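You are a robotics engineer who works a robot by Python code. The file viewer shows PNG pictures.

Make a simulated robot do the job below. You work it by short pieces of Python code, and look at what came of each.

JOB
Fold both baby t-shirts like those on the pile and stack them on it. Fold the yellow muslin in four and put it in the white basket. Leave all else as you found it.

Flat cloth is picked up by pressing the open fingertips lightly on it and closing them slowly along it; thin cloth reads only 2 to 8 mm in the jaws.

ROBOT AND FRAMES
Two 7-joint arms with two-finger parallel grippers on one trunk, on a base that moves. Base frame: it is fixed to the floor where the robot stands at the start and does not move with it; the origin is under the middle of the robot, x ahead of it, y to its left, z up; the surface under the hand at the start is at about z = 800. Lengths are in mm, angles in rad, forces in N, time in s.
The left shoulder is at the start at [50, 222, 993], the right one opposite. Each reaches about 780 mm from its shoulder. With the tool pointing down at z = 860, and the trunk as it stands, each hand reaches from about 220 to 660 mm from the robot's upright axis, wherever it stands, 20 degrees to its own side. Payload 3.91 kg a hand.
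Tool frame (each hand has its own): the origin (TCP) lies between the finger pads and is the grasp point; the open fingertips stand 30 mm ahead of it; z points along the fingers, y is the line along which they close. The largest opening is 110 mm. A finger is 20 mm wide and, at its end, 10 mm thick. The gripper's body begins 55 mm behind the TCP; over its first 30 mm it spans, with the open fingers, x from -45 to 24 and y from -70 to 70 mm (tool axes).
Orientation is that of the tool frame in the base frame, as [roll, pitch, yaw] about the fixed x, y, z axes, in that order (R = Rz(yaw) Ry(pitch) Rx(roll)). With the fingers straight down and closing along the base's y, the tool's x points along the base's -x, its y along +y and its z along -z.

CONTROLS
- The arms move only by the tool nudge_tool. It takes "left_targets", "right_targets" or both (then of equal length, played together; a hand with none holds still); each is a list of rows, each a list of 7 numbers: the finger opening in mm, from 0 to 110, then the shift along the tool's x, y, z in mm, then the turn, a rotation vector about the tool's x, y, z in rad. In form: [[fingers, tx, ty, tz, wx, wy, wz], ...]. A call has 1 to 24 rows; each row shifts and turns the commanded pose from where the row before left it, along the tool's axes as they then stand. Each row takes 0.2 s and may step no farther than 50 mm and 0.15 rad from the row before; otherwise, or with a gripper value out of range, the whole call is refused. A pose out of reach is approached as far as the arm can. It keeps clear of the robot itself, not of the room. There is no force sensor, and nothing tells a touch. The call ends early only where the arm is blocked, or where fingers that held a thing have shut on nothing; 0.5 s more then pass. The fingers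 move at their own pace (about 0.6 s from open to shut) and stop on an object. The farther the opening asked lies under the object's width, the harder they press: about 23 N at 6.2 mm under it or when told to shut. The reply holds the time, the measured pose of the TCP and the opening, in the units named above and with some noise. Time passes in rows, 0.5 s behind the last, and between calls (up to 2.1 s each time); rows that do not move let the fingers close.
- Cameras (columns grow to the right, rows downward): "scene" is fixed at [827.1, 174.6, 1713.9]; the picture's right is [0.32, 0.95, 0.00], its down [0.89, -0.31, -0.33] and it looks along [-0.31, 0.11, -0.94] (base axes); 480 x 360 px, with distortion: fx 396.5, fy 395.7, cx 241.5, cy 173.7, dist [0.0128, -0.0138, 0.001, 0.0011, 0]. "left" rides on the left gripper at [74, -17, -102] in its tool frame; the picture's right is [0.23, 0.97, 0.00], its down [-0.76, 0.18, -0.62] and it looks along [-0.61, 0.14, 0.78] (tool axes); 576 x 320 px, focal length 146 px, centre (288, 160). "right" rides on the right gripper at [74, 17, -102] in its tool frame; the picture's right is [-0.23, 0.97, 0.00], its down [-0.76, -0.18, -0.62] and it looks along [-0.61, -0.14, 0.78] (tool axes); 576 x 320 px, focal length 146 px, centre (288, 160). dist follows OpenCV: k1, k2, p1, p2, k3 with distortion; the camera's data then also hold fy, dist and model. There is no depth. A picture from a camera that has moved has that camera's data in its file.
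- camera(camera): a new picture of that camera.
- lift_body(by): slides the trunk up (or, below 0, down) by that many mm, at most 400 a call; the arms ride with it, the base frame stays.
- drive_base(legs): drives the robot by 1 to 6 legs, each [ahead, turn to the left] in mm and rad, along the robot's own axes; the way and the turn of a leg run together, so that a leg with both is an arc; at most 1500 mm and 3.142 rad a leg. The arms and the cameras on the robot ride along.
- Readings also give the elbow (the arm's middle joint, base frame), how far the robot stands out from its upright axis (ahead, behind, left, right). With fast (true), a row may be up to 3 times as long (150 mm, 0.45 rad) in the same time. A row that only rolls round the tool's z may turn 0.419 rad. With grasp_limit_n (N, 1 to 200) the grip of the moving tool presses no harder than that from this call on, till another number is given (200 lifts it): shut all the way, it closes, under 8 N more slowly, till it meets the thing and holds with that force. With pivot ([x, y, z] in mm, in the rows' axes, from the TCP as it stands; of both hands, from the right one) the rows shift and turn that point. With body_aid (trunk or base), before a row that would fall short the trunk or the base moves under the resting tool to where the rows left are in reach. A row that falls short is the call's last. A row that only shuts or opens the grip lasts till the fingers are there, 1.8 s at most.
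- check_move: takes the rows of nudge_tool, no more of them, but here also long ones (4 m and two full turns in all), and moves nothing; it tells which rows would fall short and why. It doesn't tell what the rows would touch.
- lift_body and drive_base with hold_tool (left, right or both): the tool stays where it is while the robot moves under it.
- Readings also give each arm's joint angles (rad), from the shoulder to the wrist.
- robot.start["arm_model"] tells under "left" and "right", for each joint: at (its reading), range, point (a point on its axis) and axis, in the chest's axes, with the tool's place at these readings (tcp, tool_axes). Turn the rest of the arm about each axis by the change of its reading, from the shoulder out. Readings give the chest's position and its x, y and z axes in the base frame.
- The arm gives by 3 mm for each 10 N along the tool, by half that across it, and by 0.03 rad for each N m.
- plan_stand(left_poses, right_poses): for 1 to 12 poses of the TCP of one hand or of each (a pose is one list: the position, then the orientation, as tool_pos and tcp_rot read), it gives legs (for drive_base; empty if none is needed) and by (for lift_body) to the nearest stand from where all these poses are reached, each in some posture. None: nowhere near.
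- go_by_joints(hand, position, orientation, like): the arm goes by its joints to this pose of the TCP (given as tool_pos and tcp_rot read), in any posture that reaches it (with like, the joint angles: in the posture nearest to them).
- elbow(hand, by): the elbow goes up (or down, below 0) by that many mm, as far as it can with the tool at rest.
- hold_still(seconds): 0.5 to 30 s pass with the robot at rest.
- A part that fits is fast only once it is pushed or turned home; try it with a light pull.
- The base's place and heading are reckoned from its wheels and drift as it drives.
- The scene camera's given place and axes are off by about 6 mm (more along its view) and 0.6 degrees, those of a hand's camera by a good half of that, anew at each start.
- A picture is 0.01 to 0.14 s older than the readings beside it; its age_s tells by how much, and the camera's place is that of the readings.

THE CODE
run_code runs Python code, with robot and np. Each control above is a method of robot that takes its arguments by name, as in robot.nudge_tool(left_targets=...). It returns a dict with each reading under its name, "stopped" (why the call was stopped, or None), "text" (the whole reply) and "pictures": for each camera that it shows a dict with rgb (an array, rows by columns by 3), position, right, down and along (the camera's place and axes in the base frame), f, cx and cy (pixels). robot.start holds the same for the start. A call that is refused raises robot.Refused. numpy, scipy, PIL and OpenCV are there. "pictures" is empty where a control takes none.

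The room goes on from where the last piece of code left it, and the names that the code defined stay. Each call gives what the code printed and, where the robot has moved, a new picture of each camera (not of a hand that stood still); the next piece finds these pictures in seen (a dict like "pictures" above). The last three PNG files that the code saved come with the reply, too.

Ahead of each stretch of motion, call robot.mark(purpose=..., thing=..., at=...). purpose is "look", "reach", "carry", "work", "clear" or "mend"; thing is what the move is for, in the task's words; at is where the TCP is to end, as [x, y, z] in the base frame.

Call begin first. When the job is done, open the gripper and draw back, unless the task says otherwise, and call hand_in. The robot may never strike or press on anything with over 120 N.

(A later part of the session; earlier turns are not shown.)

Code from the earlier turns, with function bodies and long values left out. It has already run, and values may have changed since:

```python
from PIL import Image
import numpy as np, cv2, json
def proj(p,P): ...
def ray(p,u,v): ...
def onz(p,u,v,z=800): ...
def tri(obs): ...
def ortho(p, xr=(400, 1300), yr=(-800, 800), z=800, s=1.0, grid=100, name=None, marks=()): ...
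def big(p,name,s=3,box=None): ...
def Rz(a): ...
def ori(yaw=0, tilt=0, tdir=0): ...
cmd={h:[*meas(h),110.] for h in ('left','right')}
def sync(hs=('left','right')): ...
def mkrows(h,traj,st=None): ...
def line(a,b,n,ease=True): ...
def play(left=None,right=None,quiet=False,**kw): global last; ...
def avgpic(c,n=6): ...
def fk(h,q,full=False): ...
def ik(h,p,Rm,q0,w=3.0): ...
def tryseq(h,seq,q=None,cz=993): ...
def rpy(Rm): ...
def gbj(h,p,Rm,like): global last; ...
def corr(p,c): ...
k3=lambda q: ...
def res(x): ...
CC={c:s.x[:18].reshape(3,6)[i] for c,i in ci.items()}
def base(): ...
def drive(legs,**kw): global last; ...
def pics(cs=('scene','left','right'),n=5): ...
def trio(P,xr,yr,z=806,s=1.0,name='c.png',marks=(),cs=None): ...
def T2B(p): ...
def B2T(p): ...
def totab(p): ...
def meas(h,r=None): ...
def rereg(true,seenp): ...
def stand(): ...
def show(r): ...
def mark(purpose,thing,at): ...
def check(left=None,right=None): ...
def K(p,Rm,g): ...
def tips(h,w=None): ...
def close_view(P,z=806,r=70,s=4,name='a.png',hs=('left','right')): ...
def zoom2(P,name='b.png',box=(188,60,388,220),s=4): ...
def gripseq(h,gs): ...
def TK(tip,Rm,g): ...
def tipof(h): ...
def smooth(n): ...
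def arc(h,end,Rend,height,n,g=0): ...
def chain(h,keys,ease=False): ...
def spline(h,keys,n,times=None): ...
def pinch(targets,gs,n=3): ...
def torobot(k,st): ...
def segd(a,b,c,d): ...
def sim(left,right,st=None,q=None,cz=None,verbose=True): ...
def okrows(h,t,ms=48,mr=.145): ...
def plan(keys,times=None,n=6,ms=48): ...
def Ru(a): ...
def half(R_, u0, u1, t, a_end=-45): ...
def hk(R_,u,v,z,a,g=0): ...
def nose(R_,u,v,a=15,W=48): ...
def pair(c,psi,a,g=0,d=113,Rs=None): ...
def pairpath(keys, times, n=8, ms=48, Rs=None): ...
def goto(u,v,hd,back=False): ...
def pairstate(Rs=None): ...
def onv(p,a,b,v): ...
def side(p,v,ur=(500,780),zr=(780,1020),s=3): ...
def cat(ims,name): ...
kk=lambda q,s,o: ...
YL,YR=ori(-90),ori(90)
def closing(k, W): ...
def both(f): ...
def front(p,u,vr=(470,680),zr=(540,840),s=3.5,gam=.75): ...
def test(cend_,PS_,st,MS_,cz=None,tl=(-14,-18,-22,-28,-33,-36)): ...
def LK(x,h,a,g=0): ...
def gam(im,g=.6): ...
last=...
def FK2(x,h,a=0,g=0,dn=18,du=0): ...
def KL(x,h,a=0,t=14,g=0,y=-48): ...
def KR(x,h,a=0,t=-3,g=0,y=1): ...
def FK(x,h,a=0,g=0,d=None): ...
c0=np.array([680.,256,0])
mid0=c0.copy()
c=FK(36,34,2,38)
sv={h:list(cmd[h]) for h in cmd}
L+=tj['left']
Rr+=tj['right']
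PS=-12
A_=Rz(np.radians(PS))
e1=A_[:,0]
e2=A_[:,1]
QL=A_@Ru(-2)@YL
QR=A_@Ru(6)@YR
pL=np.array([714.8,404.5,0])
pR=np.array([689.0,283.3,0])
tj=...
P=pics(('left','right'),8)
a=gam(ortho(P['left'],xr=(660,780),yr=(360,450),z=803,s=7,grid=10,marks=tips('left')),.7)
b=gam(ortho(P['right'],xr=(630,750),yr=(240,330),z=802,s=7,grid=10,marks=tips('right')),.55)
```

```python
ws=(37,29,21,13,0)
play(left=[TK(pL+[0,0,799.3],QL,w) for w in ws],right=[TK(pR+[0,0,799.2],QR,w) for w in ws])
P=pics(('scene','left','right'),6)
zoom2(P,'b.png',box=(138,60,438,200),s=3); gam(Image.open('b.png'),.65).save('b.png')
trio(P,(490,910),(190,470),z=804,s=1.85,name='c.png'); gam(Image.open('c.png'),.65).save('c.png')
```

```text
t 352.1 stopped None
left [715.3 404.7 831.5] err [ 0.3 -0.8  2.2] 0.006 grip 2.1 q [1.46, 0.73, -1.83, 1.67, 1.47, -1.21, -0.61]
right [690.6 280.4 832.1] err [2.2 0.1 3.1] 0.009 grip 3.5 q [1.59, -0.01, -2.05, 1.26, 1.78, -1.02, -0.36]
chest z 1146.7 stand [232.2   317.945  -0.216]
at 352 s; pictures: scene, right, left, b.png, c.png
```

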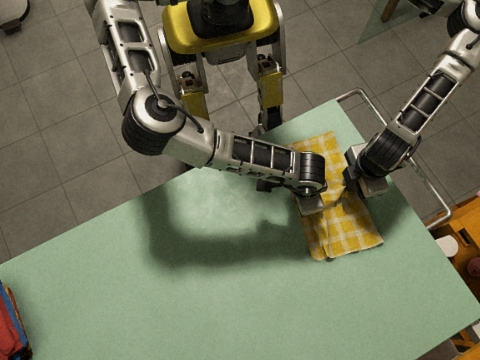

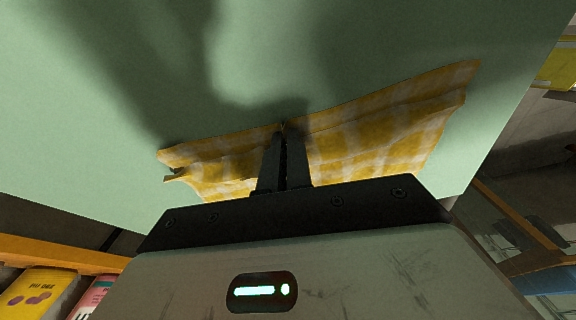

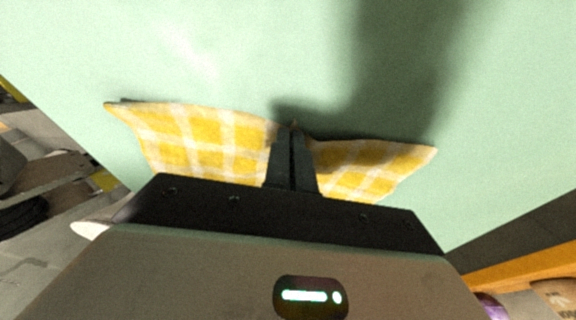

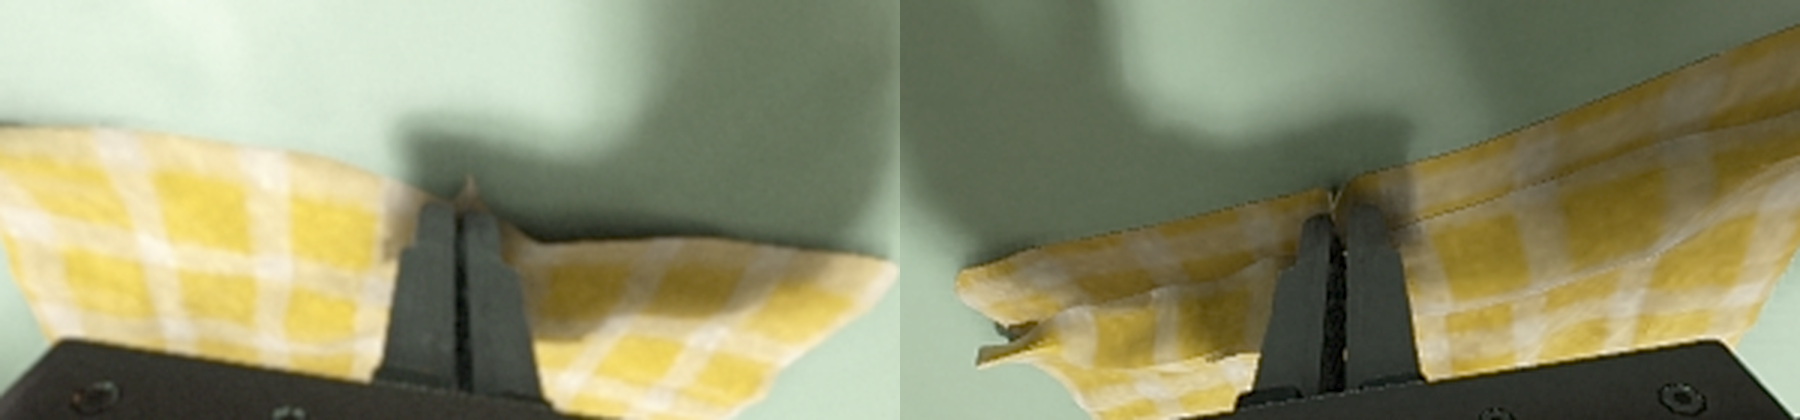

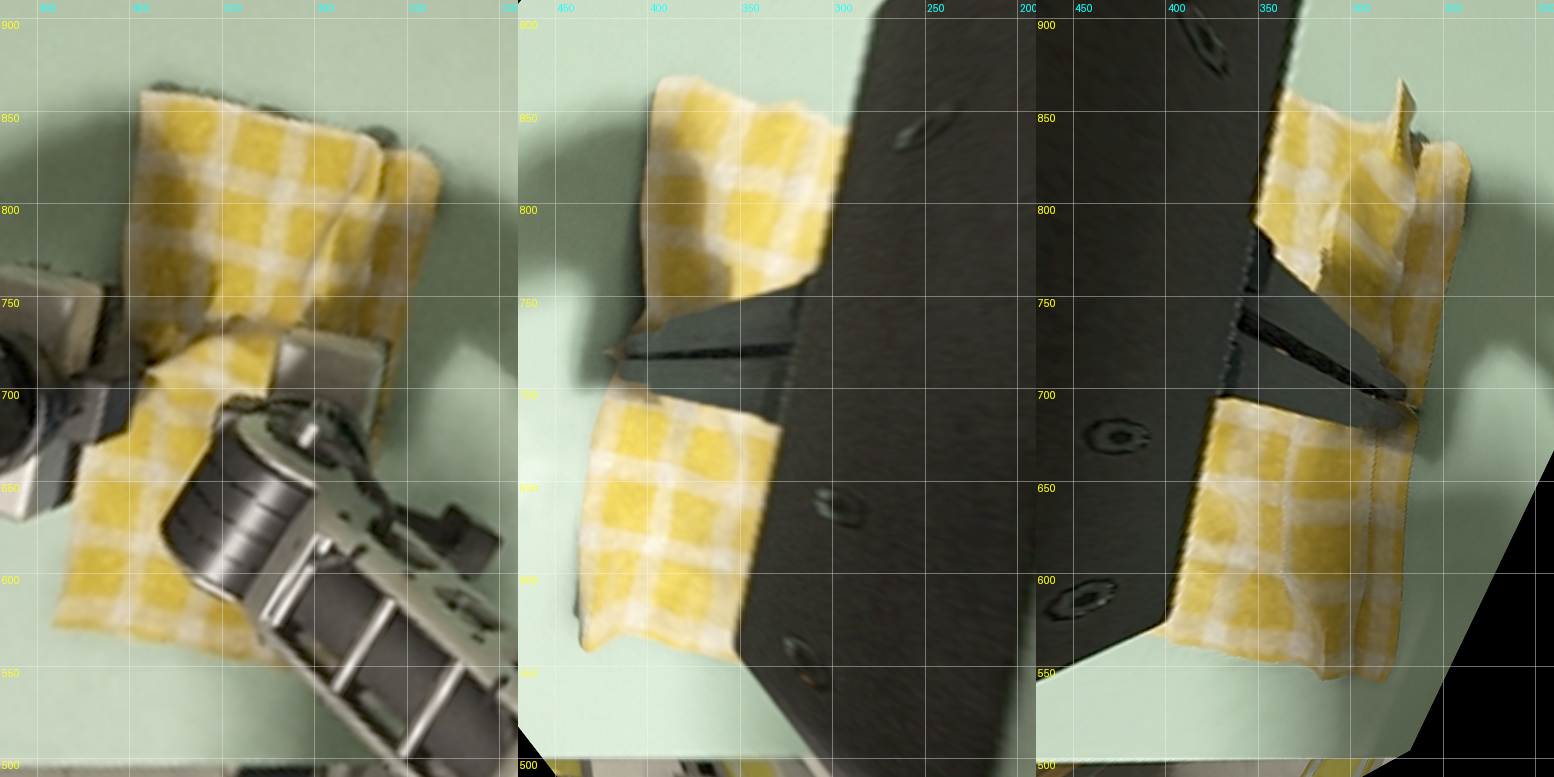

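```python
print({k:v for k,v in last.items() if 'stand' in k or 'robot' in k})
GS=(ori(-180,0,0),ori(0,0,0))
dG=np.linalg.norm(pL-pR); cG=(pL+pR)/2; psG=np.degrees(np.arctan2(*(pL-pR)[1::-1])); print(dG,cG,psG)
GS=(Rz(-np.radians(psG))@QL,Rz(-np.radians(psG))@QR)
def GK(u,v,z,psi,a=0,g=0,d=None): return pair((u,v,z),psi,a,g,d or dG,GS)
ks=[GK(*cG[:2],880,psG),GK(*cG[:2],985,psG)]
mark('work','yellow muslin',ks[-1]['left'][0])
tj=plan({h:[k[h] for k in ks] for h in ('left','right')},[0,.48,1],n=11)
if check(tj['left'],tj['right']): play(**tj)
P=pics(('scene','left','right'),6)
big(P['scene'],'c.png',6,(260,110,420,270)); gam(Image.open('c.png'),.7).save('c.png')
zoom2(P,'a.png',box=(213,60,363,200),s=6); gam(Image.open('a.png'),.7).save('a.png')
```

```text
{'robot x, y, heading': [219.0, 359.1, -0.078], 'stands out': [510.0, 290.0, 480.0, 290.0]}
123.91561644925952 [701.9 343.9   0. ] 77.98274815743555
check: every row is in reach
t 354.8 stopped None
left [ 715.9  405.3 1015.6] err [ 0.9 -0.3  0.6] 0.005 grip 2.1 q [1.79, 0.78, -1.67, 1.74, 1.76, -1.56, -0.61]
right [ 689.6  280.6 1015.7] err [1.3 0.4 0.9] 0.009 grip 3.5 q [1.91, 0.06, -1.84, 1.34, 1.99, -1.32, -0.37]
chest z 1147.0 stand [232.2   317.945  -0.216]
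at 356 s; pictures: scene, right, left, c.png, a.png
```

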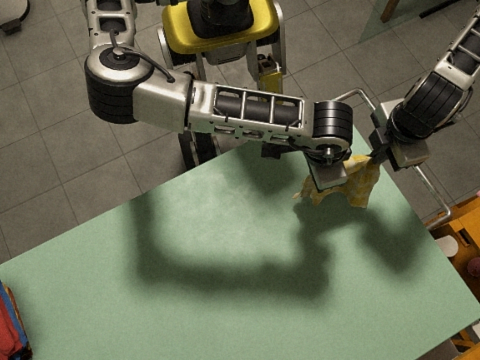

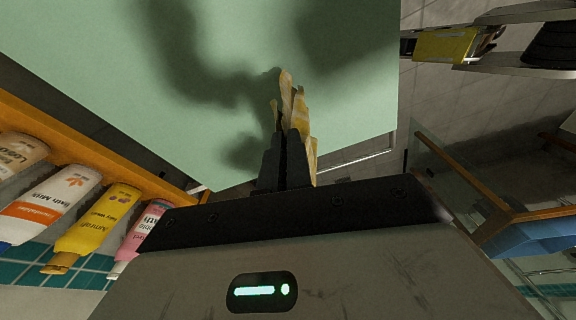

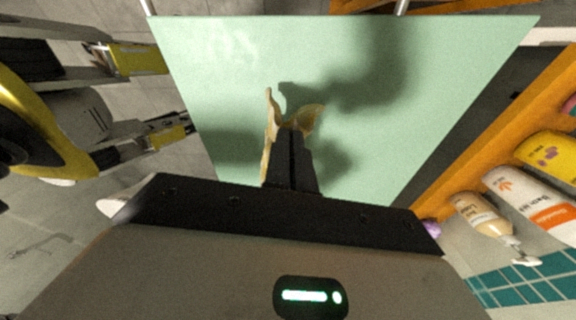

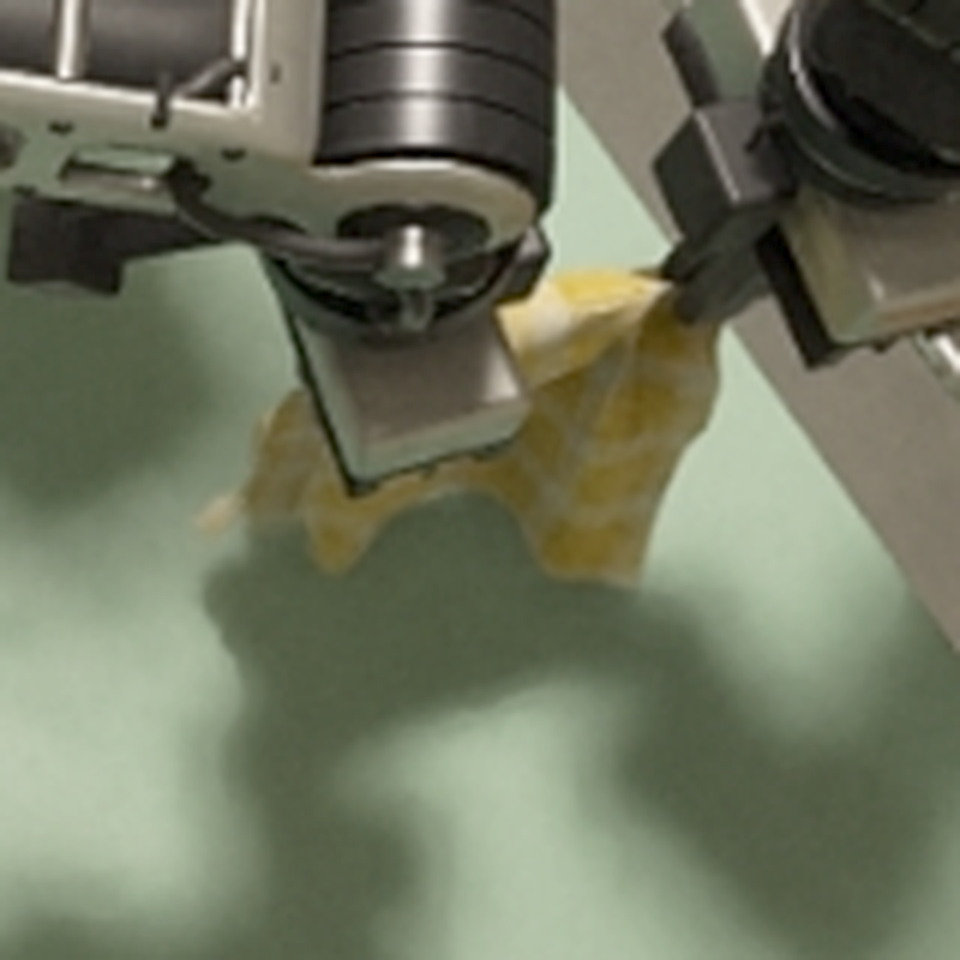

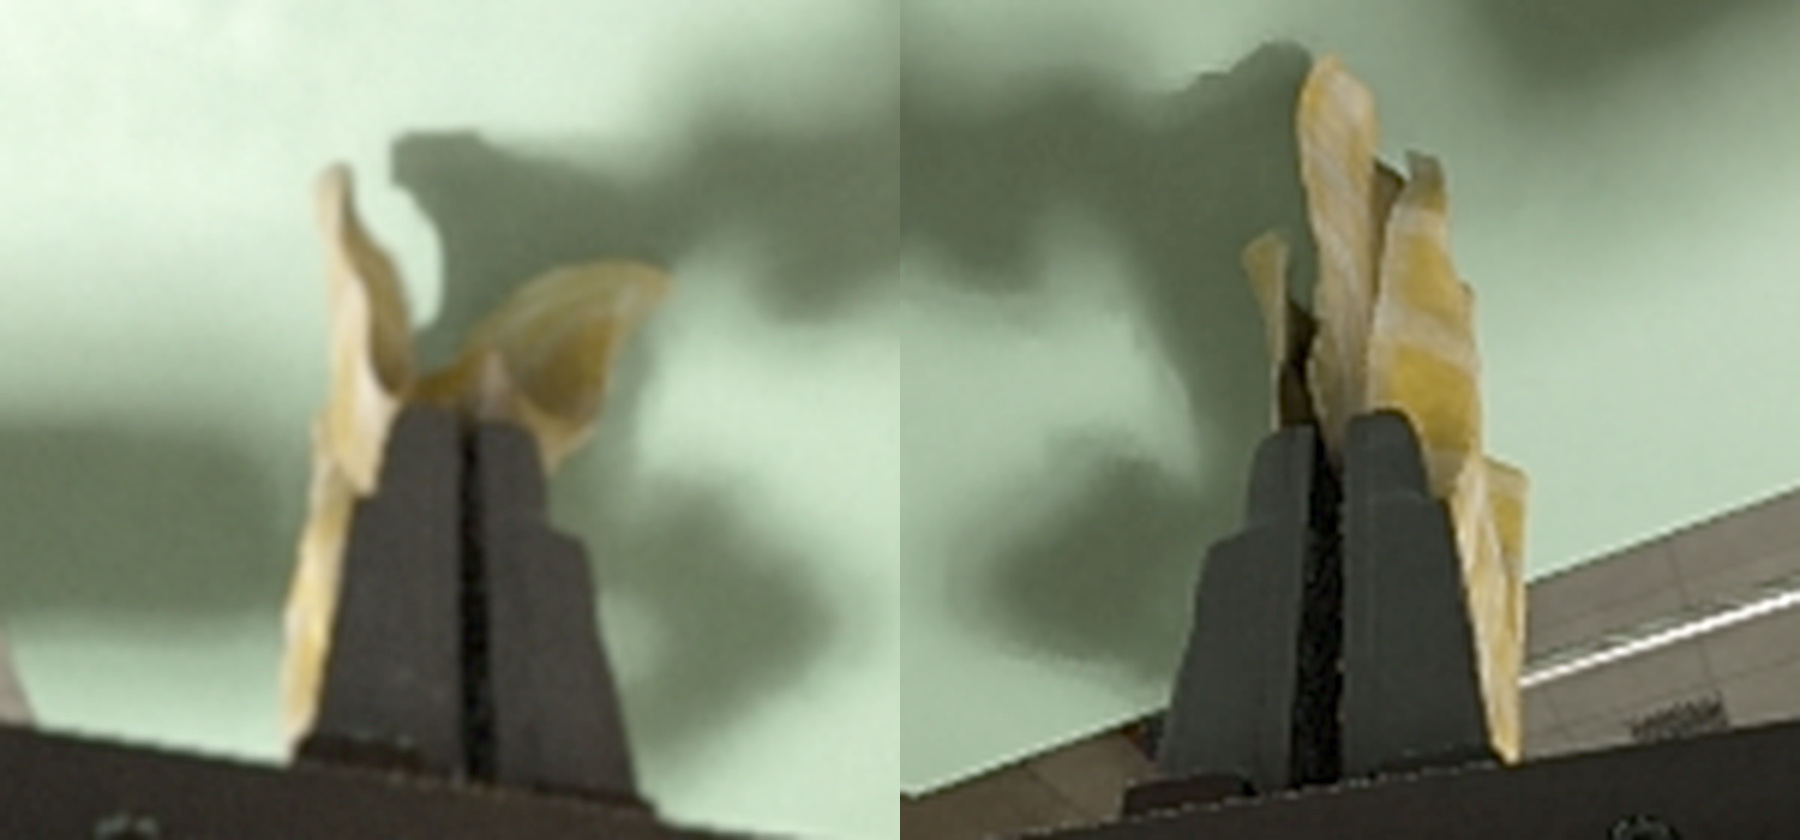

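```python
def arcs(st,legs):
    x,y,h=st
    for d,t in legs:
        if abs(t)<1e-6: x+=d*np.cos(h); y+=d*np.sin(h)
        else: r=d/t; x+=r*(np.sin(h+t)-np.sin(h)); y-=r*(np.cos(h+t)-np.cos(h))
        h+=t; print(round(x),round(y),round(h,3))
    return np.array([x,y,h])
st=stand(); hd=np.degrees(st[2])
cC=st[:2]+450*np.array([np.cos(st[2]),np.sin(st[2])])
kC=GK(*cC,1075,hd+90,-15)
q=sim([kC['left']],[kC['right']])
for su in (235,260):
  for cz in (1147,1060):
    print('stand',su,'chest',cz)
    ks=[GK(900,-444,1010,90,-50),GK(1005,-444,965,90,-60),GK(975,-444,925,90,-52),GK(925,-444,870,90,-40),GK(885,-444,822,90,-30)]
    sim([k['left'] for k in ks],[k['right'] for k in ks],st=np.array([su,-444,0]),q=q,cz=cz)
print(ks[-1]['left'][1][:,2])
```

```text
0  l e0.0/0.000 q[1.97, 0.48, -1.58, 1.77, 1.71, -1.56, -0.27] r e0.0/0.000 q[2.15, 0.51, -1.81, 1.8, 1.86, -1.33, -0.33] d 137
stand 235 chest 1147
0  l e0.0/0.000 q[1.75, 0.34, -1.82, 1.41, 0.92, -1.03, -0.24] r e0.0/0.000 q[1.86, 0.35, -1.99, 1.43, 1.02, -0.85, -0.19] d 137
1  l e0.1/0.000 q[1.55, 0.09, -1.87, 0.79, 0.77, -0.66, -0.3] r e0.1/0.000 q[1.62, 0.11, -2.03, 0.82, 0.89, -0.53, -0.26] d 137
2  l e0.0/0.000 q[1.54, 0.13, -1.87, 0.89, 0.88, -0.73, -0.36] r e0.0/0.000 q[1.6, 0.15, -2.03, 0.92, 1.01, -0.6, -0.33] d 137
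3  l e0.0/0.000 q[1.5, 0.18, -1.86, 1.0, 1.04, -0.84, -0.44] r e0.0/0.000 q[1.57, 0.19, -2.02, 1.03, 1.18, -0.69, -0.43] d 137
4  l e0.0/0.000 q[1.44, 0.19, -1.85, 1.02, 1.16, -0.9, -0.52] r e0.0/0.000 q[1.51, 0.21, -2.0, 1.05, 1.32, -0.76, -0.53] d 137
stand 235 chest 1060
0  l e0.0/0.000 q[1.9, 0.33, -1.76, 1.36, 1.11, -1.1, -0.39] r e0.0/0.000 q[2.02, 0.34, -1.96, 1.38, 1.26, -0.91, -0.37] d 137
1  l e0.1/0.000 q[1.71, 0.12, -1.83, 0.84, 0.96, -0.75, -0.47] r e0.1/0.000 q[1.78, 0.13, -2.01, 0.87, 1.13, -0.61, -0.45] d 137
2  l e0.0/0.000 q[1.69, 0.17, -1.83, 0.95, 1.04, -0.84, -0.49] r e0.0/0.000 q[1.77, 0.18, -2.01, 0.98, 1.21, -0.69, -0.48] d 137
3  l e0.0/0.000 q[1.66, 0.22, -1.82, 1.09, 1.17, -0.96, -0.51] r e0.0/0.000 q[1.75, 0.23, -2.0, 1.11, 1.34, -0.8, -0.51] d 137
4  l e0.0/0.000 q[1.61, 0.24, -1.82, 1.13, 1.27, -1.03, -0.54] r e0.0/0.000 q[1.7, 0.25, -1.99, 1.16, 1.45, -0.87, -0.56] d 137
stand 260 chest 1147
0  l e0.0/0.000 q[1.75, 0.39, -1.81, 1.54, 0.88, -1.09, -0.18] r e0.0/0.000 q[1.87, 0.4, -1.97, 1.56, 0.96, -0.92, -0.12] d 137
1  l e0.1/0.000 q[1.57, 0.18, -1.87, 1.01, 0.67, -0.75, -0.18] r e0.0/0.000 q[1.64, 0.2, -2.01, 1.03, 0.74, -0.63, -0.11] d 137
2  l e0.0/0.000 q[1.55, 0.21, -1.87, 1.09, 0.79, -0.81, -0.24] r e0.0/0.000 q[1.63, 0.23, -2.02, 1.11, 0.88, -0.67, -0.19] d 137
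3  l e0.0/0.000 q[1.52, 0.25, -1.87, 1.18, 0.96, -0.89, -0.32] r e0.0/0.000 q[1.6, 0.26, -2.02, 1.2, 1.07, -0.74, -0.29] d 137
4  l e0.0/0.000 q[1.46, 0.25, -1.87, 1.19, 1.09, -0.94, -0.39] r e0.0/0.000 q[1.54, 0.26, -2.01, 1.21, 1.22, -0.78, -0.38] d 137
stand 260 chest 1060
0  l e0.0/0.000 q[1.91, 0.38, -1.75, 1.49, 1.08, -1.15, -0.32] r e0.0/0.000 q[2.04, 0.39, -1.94, 1.51, 1.21, -0.95, -0.29] d 137
1  l e0.0/0.000 q[1.73, 0.2, -1.82, 1.05, 0.86, -0.83, -0.34] r e0.0/0.000 q[1.82, 0.21, -2.0, 1.07, 0.99, -0.68, -0.29] d 137
2  l e0.0/0.000 q[1.71, 0.24, -1.82, 1.14, 0.96, -0.9, -0.37] r e0.0/0.000 q[1.81, 0.25, -2.01, 1.16, 1.1, -0.74, -0.34] d 137
3  l e0.0/0.000 q[1.68, 0.28, -1.82, 1.25, 1.11, -1.0, -0.4] r e0.0/0.000 q[1.78, 0.29, -2.0, 1.28, 1.25, -0.83, -0.39] d 137
4  l e0.0/0.000 q[1.62, 0.3, -1.82, 1.29, 1.22, -1.06, -0.44] r e0.0/0.000 q[1.73, 0.31, -2.0, 1.32, 1.37, -0.89, -0.44] d 137
[ 0.49970451 -0.0348995  -0.86549259]
at 356 s; pictures: none, as the robot has not moved
```

```python
mark('carry','yellow muslin',(640,-382,1105))
tj=plan({h:[kC[h]] for h in kC},[0,1],n=8)
if check(tj['left'],tj['right']):
    play(**tj,quiet=True)
    st=stand(); s1=arcs(st,[[-42,-0.35]])
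    d=np.array([192,-444])-s1[:2]; a=np.arctan2(d[1],d[0])
    legs=[[-42,-0.35],[0,a-s1[2]],[np.linalg.norm(d),0],[0,-a]]
    arcs(st,legs)
    r=drive(legs)
raw={c:corr(avgpic(c,6),CC[c]) for c in ('scene','left','right')}; P={c:totab(raw[c]) for c in raw}
trio(P,(420,1140),(-680,-200),z=801,s=1.05,name='c.png')
```

```text
check: every row is in reach
194 334 -0.566
194 334 -0.566
194 334 -1.573
192 -444 -1.573
192 -444 0.0
t 370.0 stopped None
left [ 666.6 -381.7 1104.8] err [0. 0. 0.] 0.0 grip 2.1 q [1.96, 0.47, -1.58, 1.78, 1.7, -1.56, -0.27]
right [ 666.3 -508.9 1104.4] err [0. 0. 0.] 0.0 grip 3.5 q [2.18, 0.51, -1.84, 1.81, 1.87, -1.32, -0.34]
chest z 1148.1 stand [ 223.767 -441.004   -0.003]
at 371 s; pictures: scene, right, left, c.png
```

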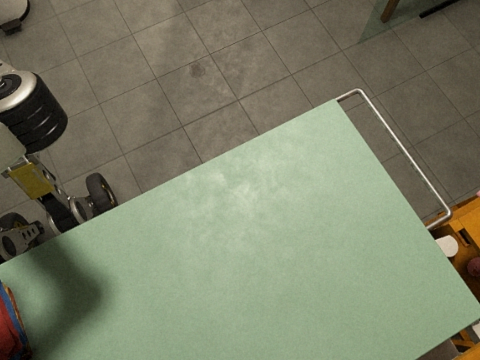

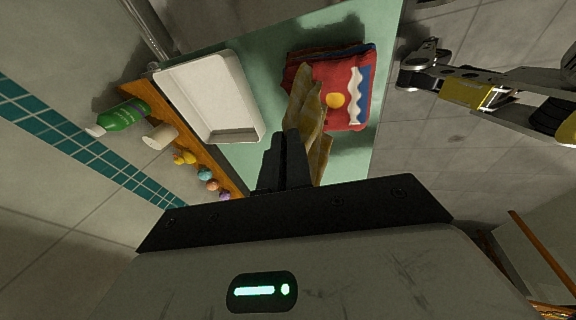

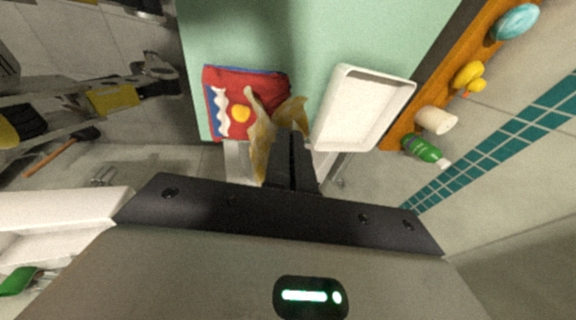

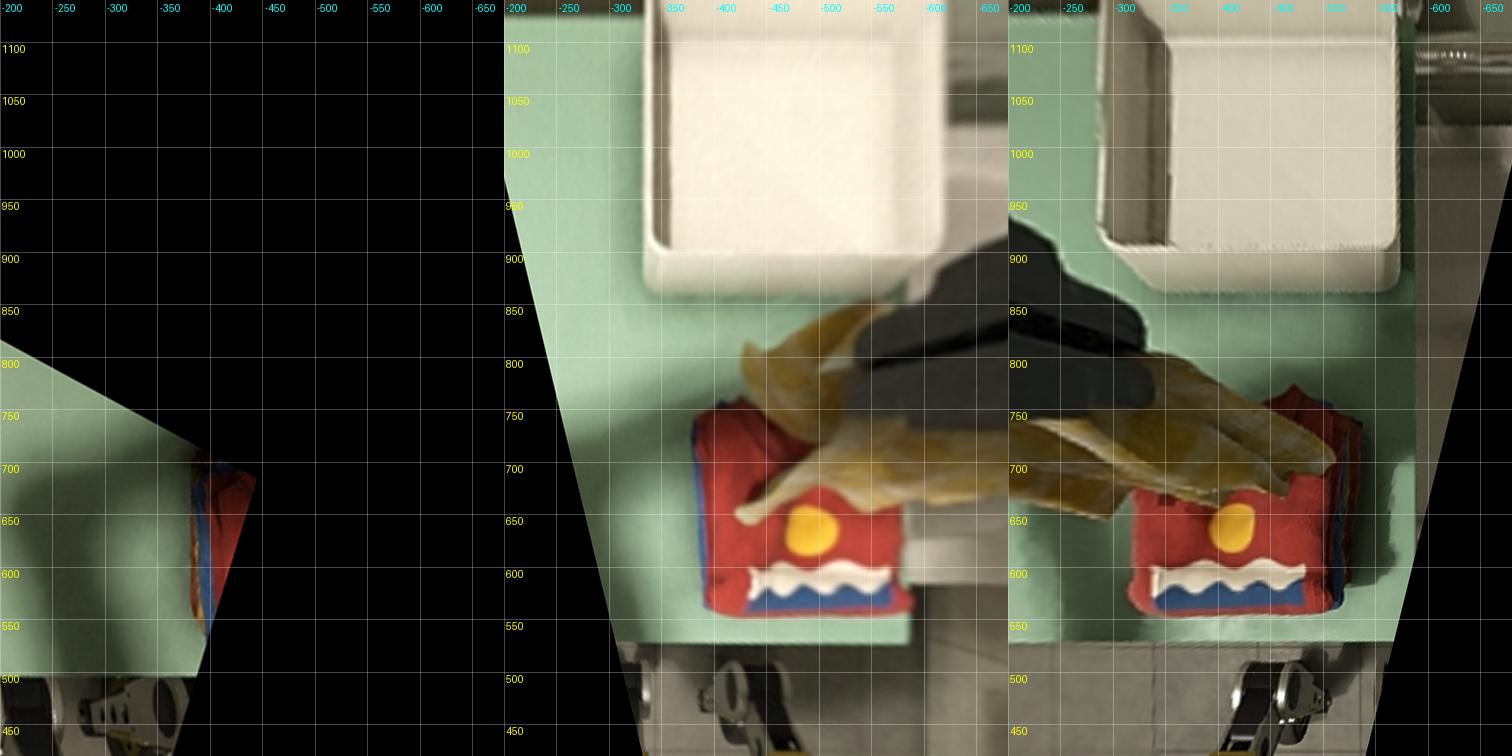

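```python
rereg([(496,-572.5),(496,-310),(1095,-310)],[(527.3,-586),(528,-323.5),(1126,-324.5)])
print(stand())
mark('carry','yellow muslin',(690,-368,1105))
r=drive([[52,0]])
raw={c:corr(avgpic(c,8),CC[c]) for c in ('left','right')}; P={c:totab(raw[c]) for c in raw}
trio(P,(460,1140),(-640,-260),z=801,s=1.2,name='c.png')
trio(P,(800,1110),(-600,-290),z=858,s=2.4,name='a.png')
```

```text
TO [np.float64(0.1364092437296515), array([66.21388627,  4.00184329,  0.        ])] res [[-0.1, -0.0], [-0.4, -0.1], [0.6, 0.1]]
[ 192.3793396  -427.93811071   -0.00140924]
t 373.4 stopped stopped in leg 1: the robot was blocked (the scanner: something stands in the base's way); the commanded pose is now the measured one
left [ 661.6 -367.9 1104.9] err [0. 0. 0.] 0.0 grip 2.1 q [1.96, 0.47, -1.58, 1.78, 1.7, -1.56, -0.27]
right [ 661.5 -495.  1104.4] err [0. 0. 0.] 0.0 grip 3.5 q [2.18, 0.51, -1.84, 1.81, 1.87, -1.32, -0.34]
chest z 1148.1 stand [ 220.613 -428.886   -0.007]
t: 373.4
left_tool_pos: [771.7, -270.5, 1104.9]
left_tcp_rot: [2.876, 0.035, 1.691]
left_grip_width: 2.1
left_joint angles: [1.963, 0.471, -1.576, 1.775, 1.703, -1.564, -0.269]
left_elbow: [597.0, -12.0, 1253.0]
right_tool_pos: [788.9, -396.4, 1104.4]
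right_tcp_rot: [-2.873, 0.098, -1.409]
right_grip_width: 3.5
right_joint angles: [2.176, 0.508, -1.838, 1.813, 1.869, -1.316, -0.335]
right_elbow: [662.0, -699.0, 1297.0]
trunk travel left (down, up): [-390.0, 92.0]
robot x, y, heading: [343.1, -390.9, 0.129]
stands out: [480.0, 290.0, 390.0, 410.0]
chest position: [342.5, -389.0, 1148.1]
chest axes: [[0.9909, 0.1346, 0.0], [-0.1346, 0.9909, 0.0], [0.0, 0.0, 1.0]]
stopped in leg 1: the robot was blocked (the scanner: something stands in the base's way); the commanded pose is now the measured one
at 373 s; pictures: scene, right, left, c.png, a.png
```

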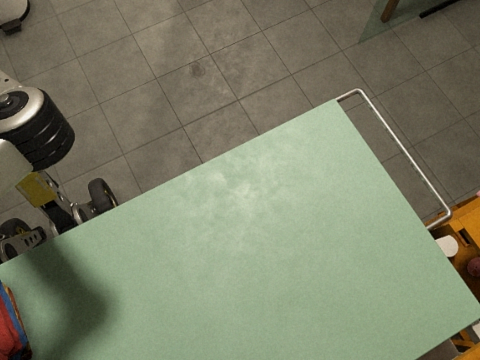

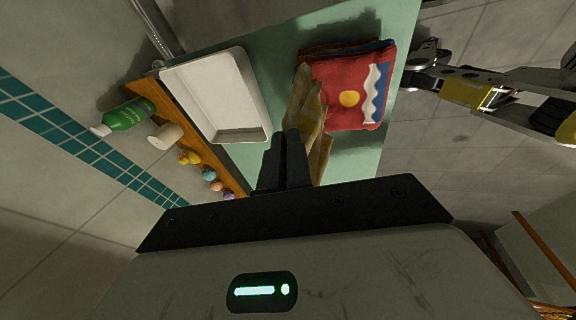

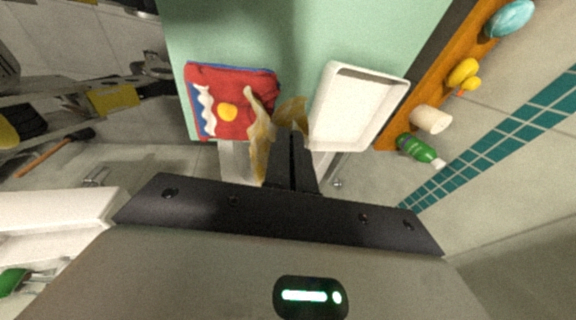

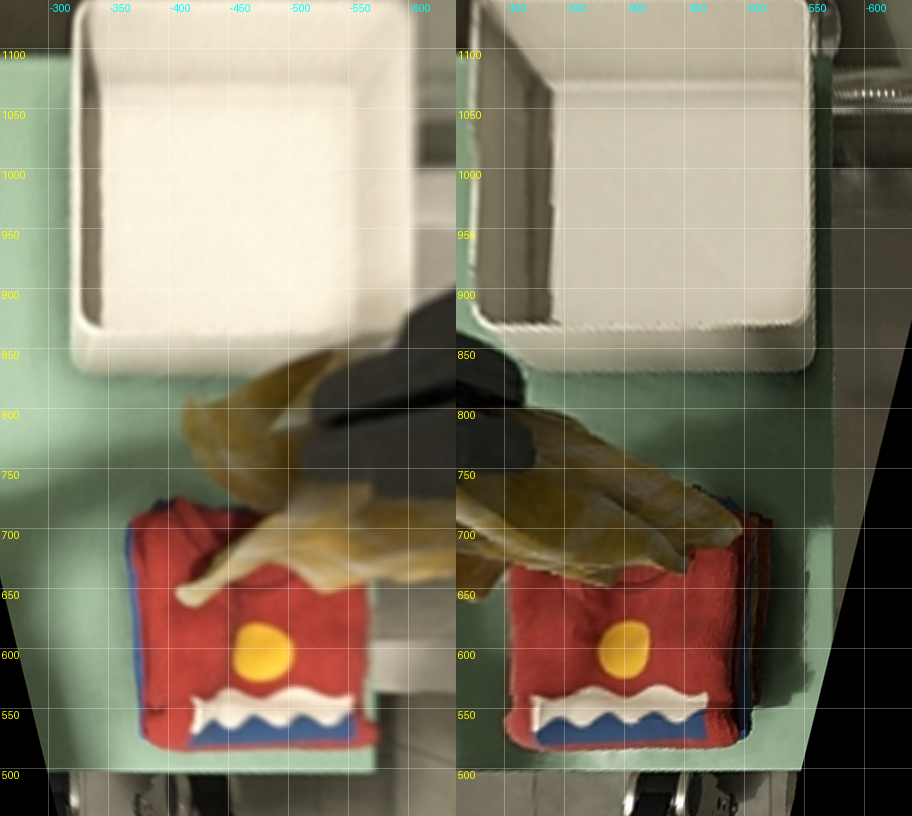

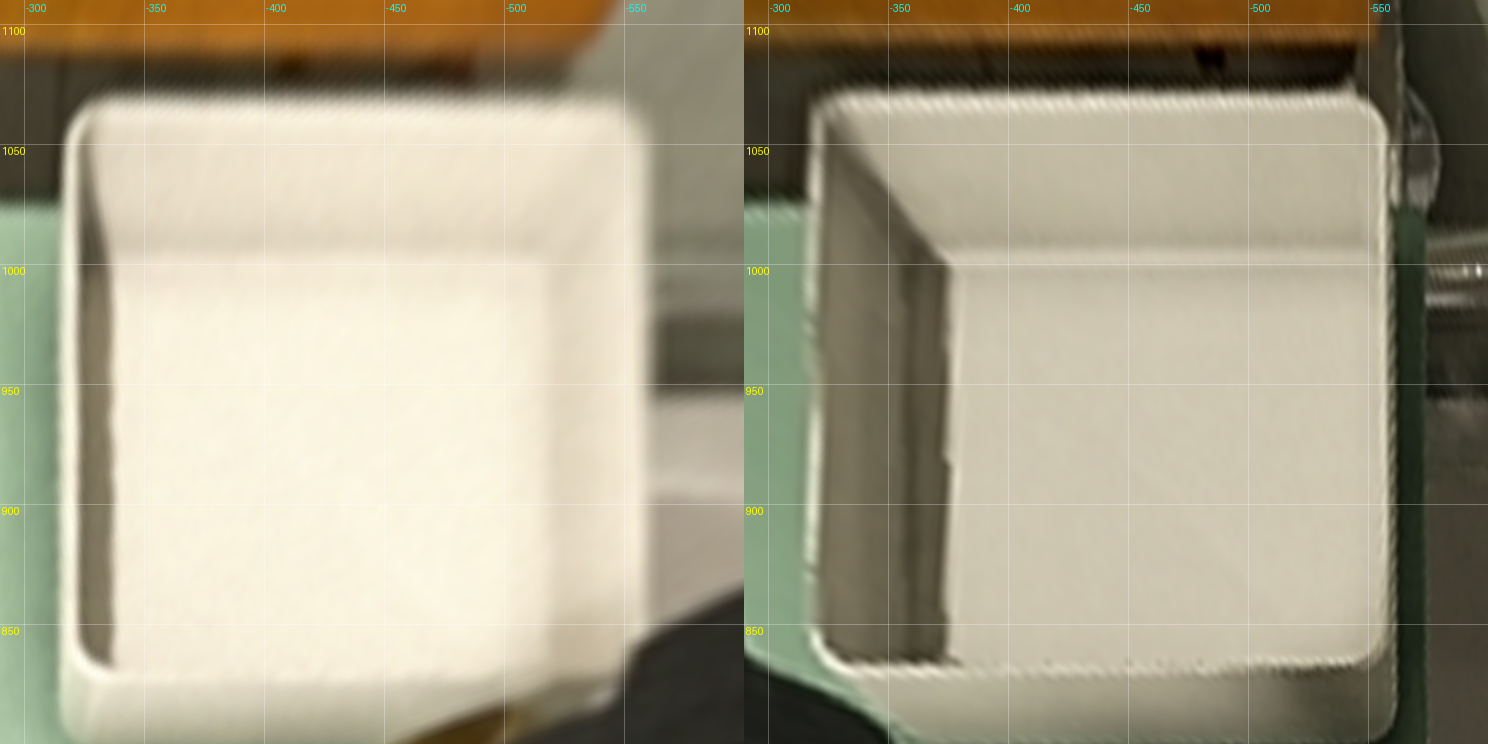

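```python
ks=[GK(850,-431,1045,90,-36),GK(1002,-431,982,90,-55)]
mark('carry','yellow muslin',(872,-431,850))
tj=plan({h:[k[h] for k in ks] for h in ('left','right')},[0,.5,1],n=14)
q=sim(tj['left'][3::5],tj['right'][3::5])
lay=[GK(990,-431,945,90,-52),GK(960,-431,910,90,-44),GK(920,-431,862,90,-34),GK(893,-431,824,90,-28),GK(880,-431,826,90,-19,18)]
sim([k['left'] for k in lay],[k['right'] for k in lay],q=q)
if check(tj['left'],tj['right']): play(**tj)
P=pics(('left','right'),8)
big(P['left'],'a.png',4,(130,20,450,220)); big(P['right'],'b.png',4,(130,20,450,220))
print(P['left']['position'],P['right']['position'])
```

```text
0  l e0.0/0.000 q[1.92, 0.43, -1.65, 1.6, 1.5, -1.43, -0.39] r e0.0/0.000 q[2.1, 0.43, -1.9, 1.62, 1.7, -1.19, -0.43] d 137
1  l e0.0/0.000 q[1.76, 0.26, -1.78, 1.15, 1.18, -1.04, -0.51] r e0.0/0.000 q[1.89, 0.24, -2.0, 1.16, 1.4, -0.83, -0.53] d 137
2  l e0.1/0.000 q[1.57, 0.01, -1.83, 0.59, 1.07, -0.67, -0.63] r e0.1/0.000 q[1.63, 0.02, -2.03, 0.6, 1.34, -0.54, -0.69] d 137
0  l e0.0/0.000 q[1.53, 0.03, -1.84, 0.62, 1.06, -0.68, -0.6] r e0.0/0.000 q[1.59, 0.03, -2.05, 0.63, 1.33, -0.54, -0.65] d 137
1  l e0.0/0.000 q[1.51, 0.07, -1.83, 0.72, 1.14, -0.77, -0.64] r e0.0/0.000 q[1.58, 0.07, -2.03, 0.73, 1.4, -0.63, -0.69] d 137
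2  l e0.0/0.000 q[1.47, 0.1, -1.81, 0.78, 1.24, -0.87, -0.68] r e0.0/0.000 q[1.54, 0.1, -2.01, 0.79, 1.49, -0.73, -0.74] d 137
3  l e0.0/0.000 q[1.42, 0.11, -1.81, 0.8, 1.28, -0.91, -0.7] r e0.0/0.000 q[1.49, 0.1, -2.01, 0.81, 1.53, -0.77, -0.76] d 137
4  l e0.0/0.000 q[1.41, 0.04, -1.73, 0.63, 1.43, -1.06, -0.9] r e0.0/0.000 q[1.47, 0.05, -1.91, 0.64, 1.68, -0.95, -0.97] d 137
check: every row is in reach
t 376.7 stopped None
left [ 977.8 -368.4  998.9] err [ 0.3 -0.4 -0.3] 0.005 grip 2.1 q [1.55, -0.01, -1.75, 0.54, 1.03, -0.68, -0.68]
right [ 977.9 -496.   998.5] err [ 0.4  0.1 -0.6] 0.006 grip 3.1 q [1.62, 0.04, -1.98, 0.61, 1.3, -0.55, -0.7]
chest z 1148.7 stand [ 220.613 -428.886   -0.007]
[ 891.50734243 -294.28640557 1039.9438417 ] [ 892.69202066 -578.91395541 1036.96424794]
at 378 s; pictures: scene, right, left, a.png, b.png
```

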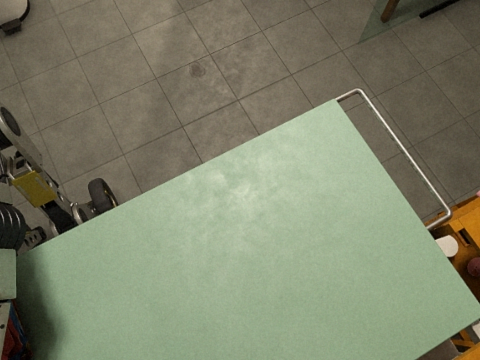

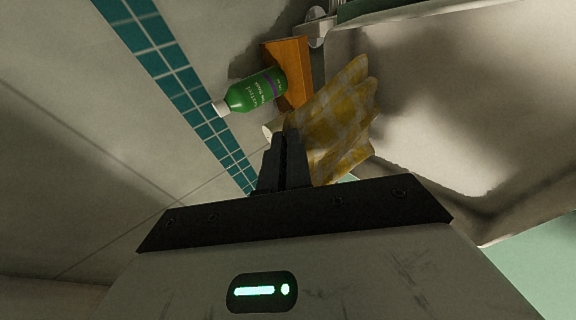

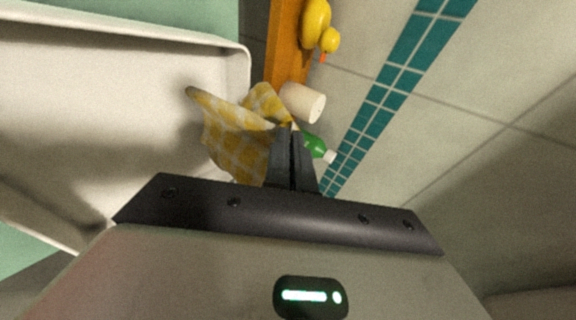

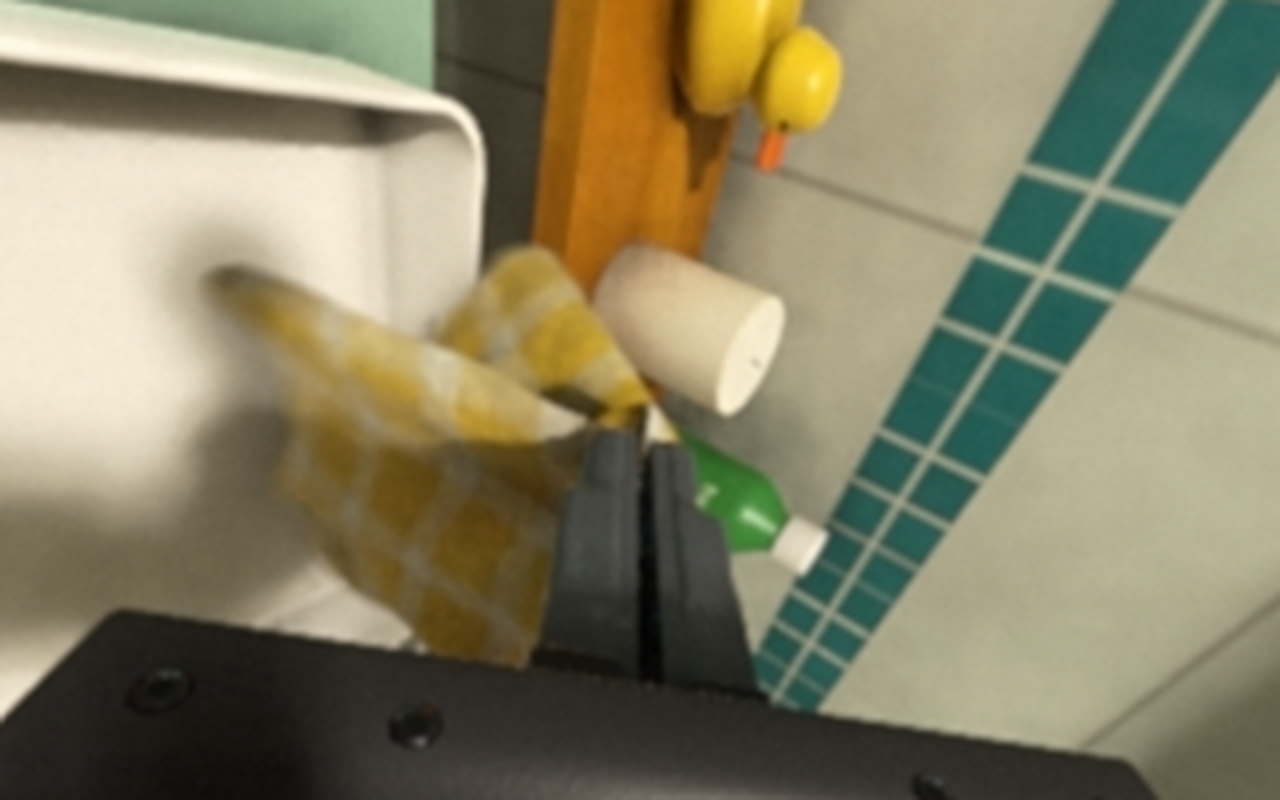

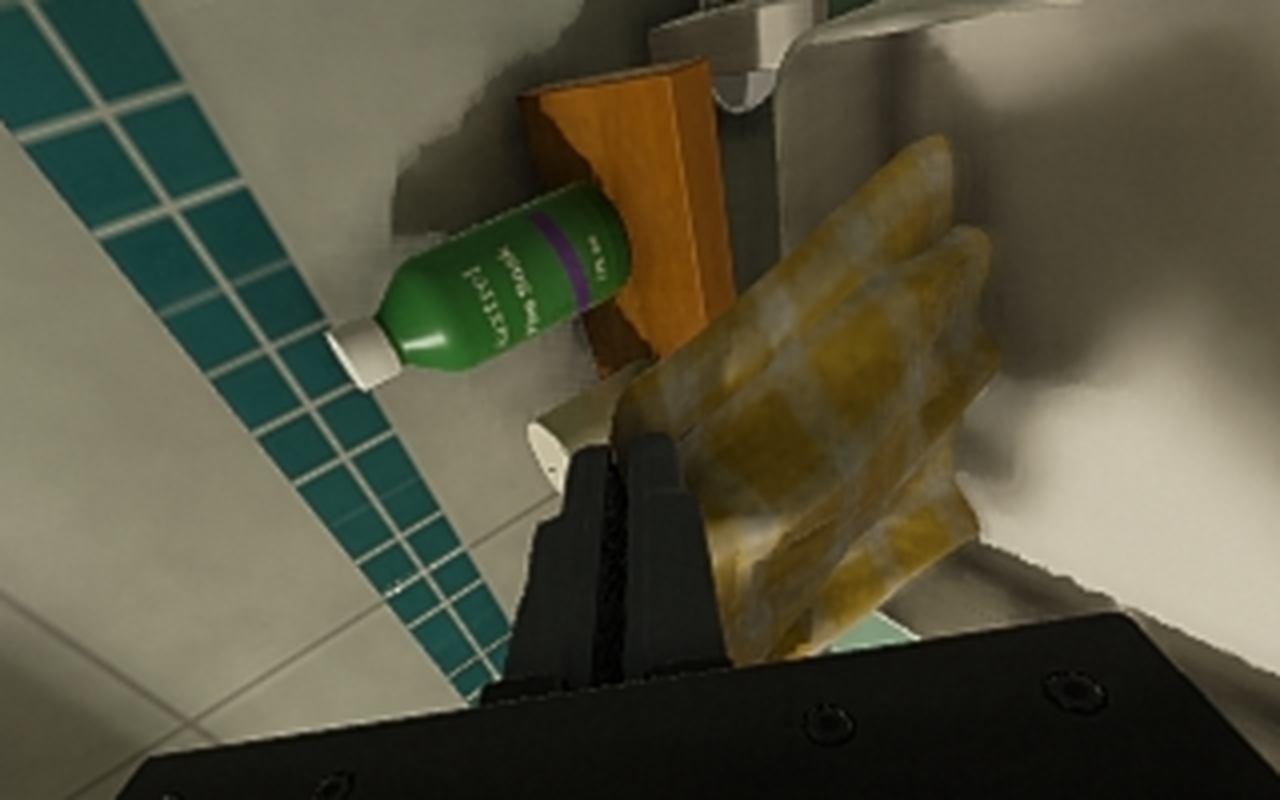

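```python
print(tri([(P['left'],183,89),(P['right'],374.5,154)]))
for nm,c,px in (('innerR','right',(364,54)),('innerR2','right',(373,77)),('outerR','right',(380,108)),('nearL','left',(183,89)),('nearmid','left',(200,142)),('farL','left',(238,102)),('farLbulge','left',(262,82))):
    print(nm,[onz(P[c],*px,z).round(0).tolist() for z in (830,850,880,920)])
```

```text
(array([ 981.7, -371.7,  834. ]), array([0.4, 0.4]))
innerR [[1026.0, -521.0, 830.0], [1013.0, -527.0, 850.0], [993.0, -535.0, 880.0], [968.0, -546.0, 920.0]]
innerR2 [[1009.0, -495.0, 830.0], [998.0, -503.0, 850.0], [981.0, -515.0, 880.0], [958.0, -532.0, 920.0]]
outerR [[992.0, -455.0, 830.0], [982.0, -467.0, 850.0], [968.0, -485.0, 880.0], [949.0, -509.0, 920.0]]
nearL [[983.0, -373.0, 830.0], [974.0, -366.0, 850.0], [961.0, -354.0, 880.0], [944.0, -339.0, 920.0]]
nearmid [[990.0, -457.0, 830.0], [981.0, -442.0, 850.0], [967.0, -418.0, 880.0], [948.0, -387.0, 920.0]]
farL [[1068.0, -403.0, 830.0], [1051.0, -392.0, 850.0], [1026.0, -377.0, 880.0], [992.0, -356.0, 920.0]]
farLbulge [[1125.0, -373.0, 830.0], [1103.0, -365.0, 850.0], [1070.0, -354.0, 880.0], [1025.0, -339.0, 920.0]]
at 378 s; pictures: none, as the robot has not moved
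```

```python
for u,t in ((1025,62),(1035,66),(1042,70),(1048,74)):
    k=GK(u,-429,972,90,-t); print(u,t); sim([k['left']],[k['right']])
    tj=plan({h:[k[h]] for h in k},[0,1],n=4); check(tj['left'],tj['right'])
for u,z,t in ((882,824,25),(876,824,20),(870,826,16)):
    k=GK(u,-429,z,90,-t); print(u,t); sim([k['left']],[k['right']])
```

```text
1025 62
0  l e0.0/0.000 q[1.48, -0.09, -1.8, 0.35, 0.94, -0.5, -0.61] r e0.1/0.000 q[1.51, -0.1, -2.0, 0.34, 1.26, -0.39, -0.73] d 137
check: every row is in reach
1035 66
0  l e1.7/0.001 q[1.44, -0.17, -1.82, 0.19, 0.92, -0.39, -0.62] r e2.4/0.001 q[1.45, -0.16, -2.0, 0.18, 1.27, -0.3, -0.77] d 138
check: left hand would fall short: row 4 (row 4: the arm is stretched; short by 6.0 mm and 0.035 rad; the last pose is in reach with the trunk moved by -50.0 mm; with body_aid the robot looks for a place from which the rows are in reach)
1042 70
0  l e5.0/0.003 q[1.42, -0.18, -1.89, 0.15, 0.79, -0.33, -0.43] r e5.7/0.002 q[1.43, -0.18, -2.09, 0.15, 1.12, -0.23, -0.56] d 140
check: left hand would fall short: row 3, 4 (row 3: the arm is stretched; short by 4.0 mm and 0.017 rad; the last pose is in reach with the trunk moved by -50.0 mm; with body_aid the robot looks for a place from which the rows are in reach)
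right hand would fall short: row 4 (row 4: the arm is stretched; short by 5.0 mm and 0.035 rad; the last pose is in reach with the trunk moved by -50.0 mm; with body_aid the robot looks for a place from which the rows are in reach)
1048 74
0  l e8.8/0.004 q[1.4, -0.18, -1.98, 0.14, 0.58, -0.29, -0.15] r e9.6/0.003 q[1.41, -0.18, -2.18, 0.14, 0.81, -0.18, -0.18] d 142
check: left hand would fall short: row 3, 4 (row 3: the arm is stretched; short by 7.0 mm and 0.052 rad; the last pose is in reach with the trunk moved by -100.0 mm; with body_aid the robot looks for a place from which the rows are in reach)
right hand would fall short: row 4 (row 4: the arm is stretched; short by 10.0 mm and 0.07 rad; the last pose is in reach with the trunk moved by -50.0 mm; with body_aid the robot looks for a place from which the rows are in reach)
882 25
0  l e0.0/0.000 q[1.4, 0.12, -1.74, 0.82, 1.27, -0.98, -0.73] r e0.0/0.000 q[1.48, 0.11, -1.95, 0.82, 1.53, -0.83, -0.79] d 137
876 20
0  l e0.0/0.000 q[1.39, 0.08, -1.68, 0.72, 1.34, -1.06, -0.85] r e0.0/0.000 q[1.46, 0.08, -1.89, 0.72, 1.61, -0.93, -0.91] d 137
870 16
0  l e0.0/0.000 q[1.39, 0.05, -1.64, 0.63, 1.38, -1.13, -0.93] r e0.0/0.000 q[1.45, 0.05, -1.84, 0.63, 1.65, -1.02, -0.98] d 137
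at 378 s; pictures: scene
```

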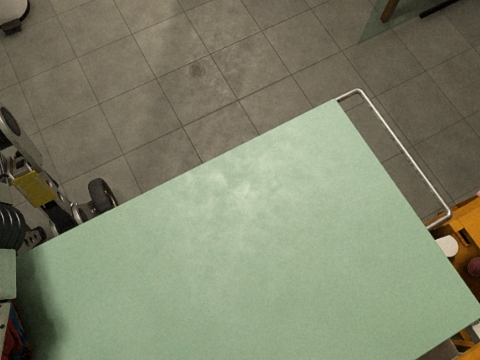

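```python
V=-429
lay=[GK(1024,V,976,90,-62),GK(1009,V,954,90,-58),GK(970,V,929,90,-49),GK(923,V,883,90,-36),GK(882,V,828,90,-24)]
tj=plan({h:[k[h] for k in lay] for h in ('left','right')},[0,.2,.33,.5,.72,1],n=15)
mark('carry','yellow muslin',lay[-1]['left'][0])
print(len(tj['left']))
if check(tj['left'],tj['right']): play(**tj)
P=pics(('left','right'),8)
big(P['left'],'a.png',4,(130,20,490,220)); big(P['right'],'b.png',4,(90,20,450,220)); gam(Image.open('b.png'),.65).save('b.png')
trio(P,(810,1090),(-580,-300),z=812,s=2.6,name='c.png'); gam(Image.open('c.png'),.7).save('c.png')
```

```text
15
check: every row is in reach
t 381.2 stopped None
left [ 869.8 -366.1  855.2] err [-0.  -0.1 -0.2] 0.006 grip 2.1 q [1.41, 0.09, -1.74, 0.77, 1.31, -1.0, -0.78]
right [ 869.8 -494.3  855.3] err [-0.1 -0.2  0. ] 0.005 grip 3.1 q [1.49, 0.13, -1.94, 0.82, 1.56, -0.86, -0.81]
chest z 1147.6 stand [ 220.613 -428.886   -0.007]
at 381 s; pictures: scene, right, left, a.png, b.png, c.png
```

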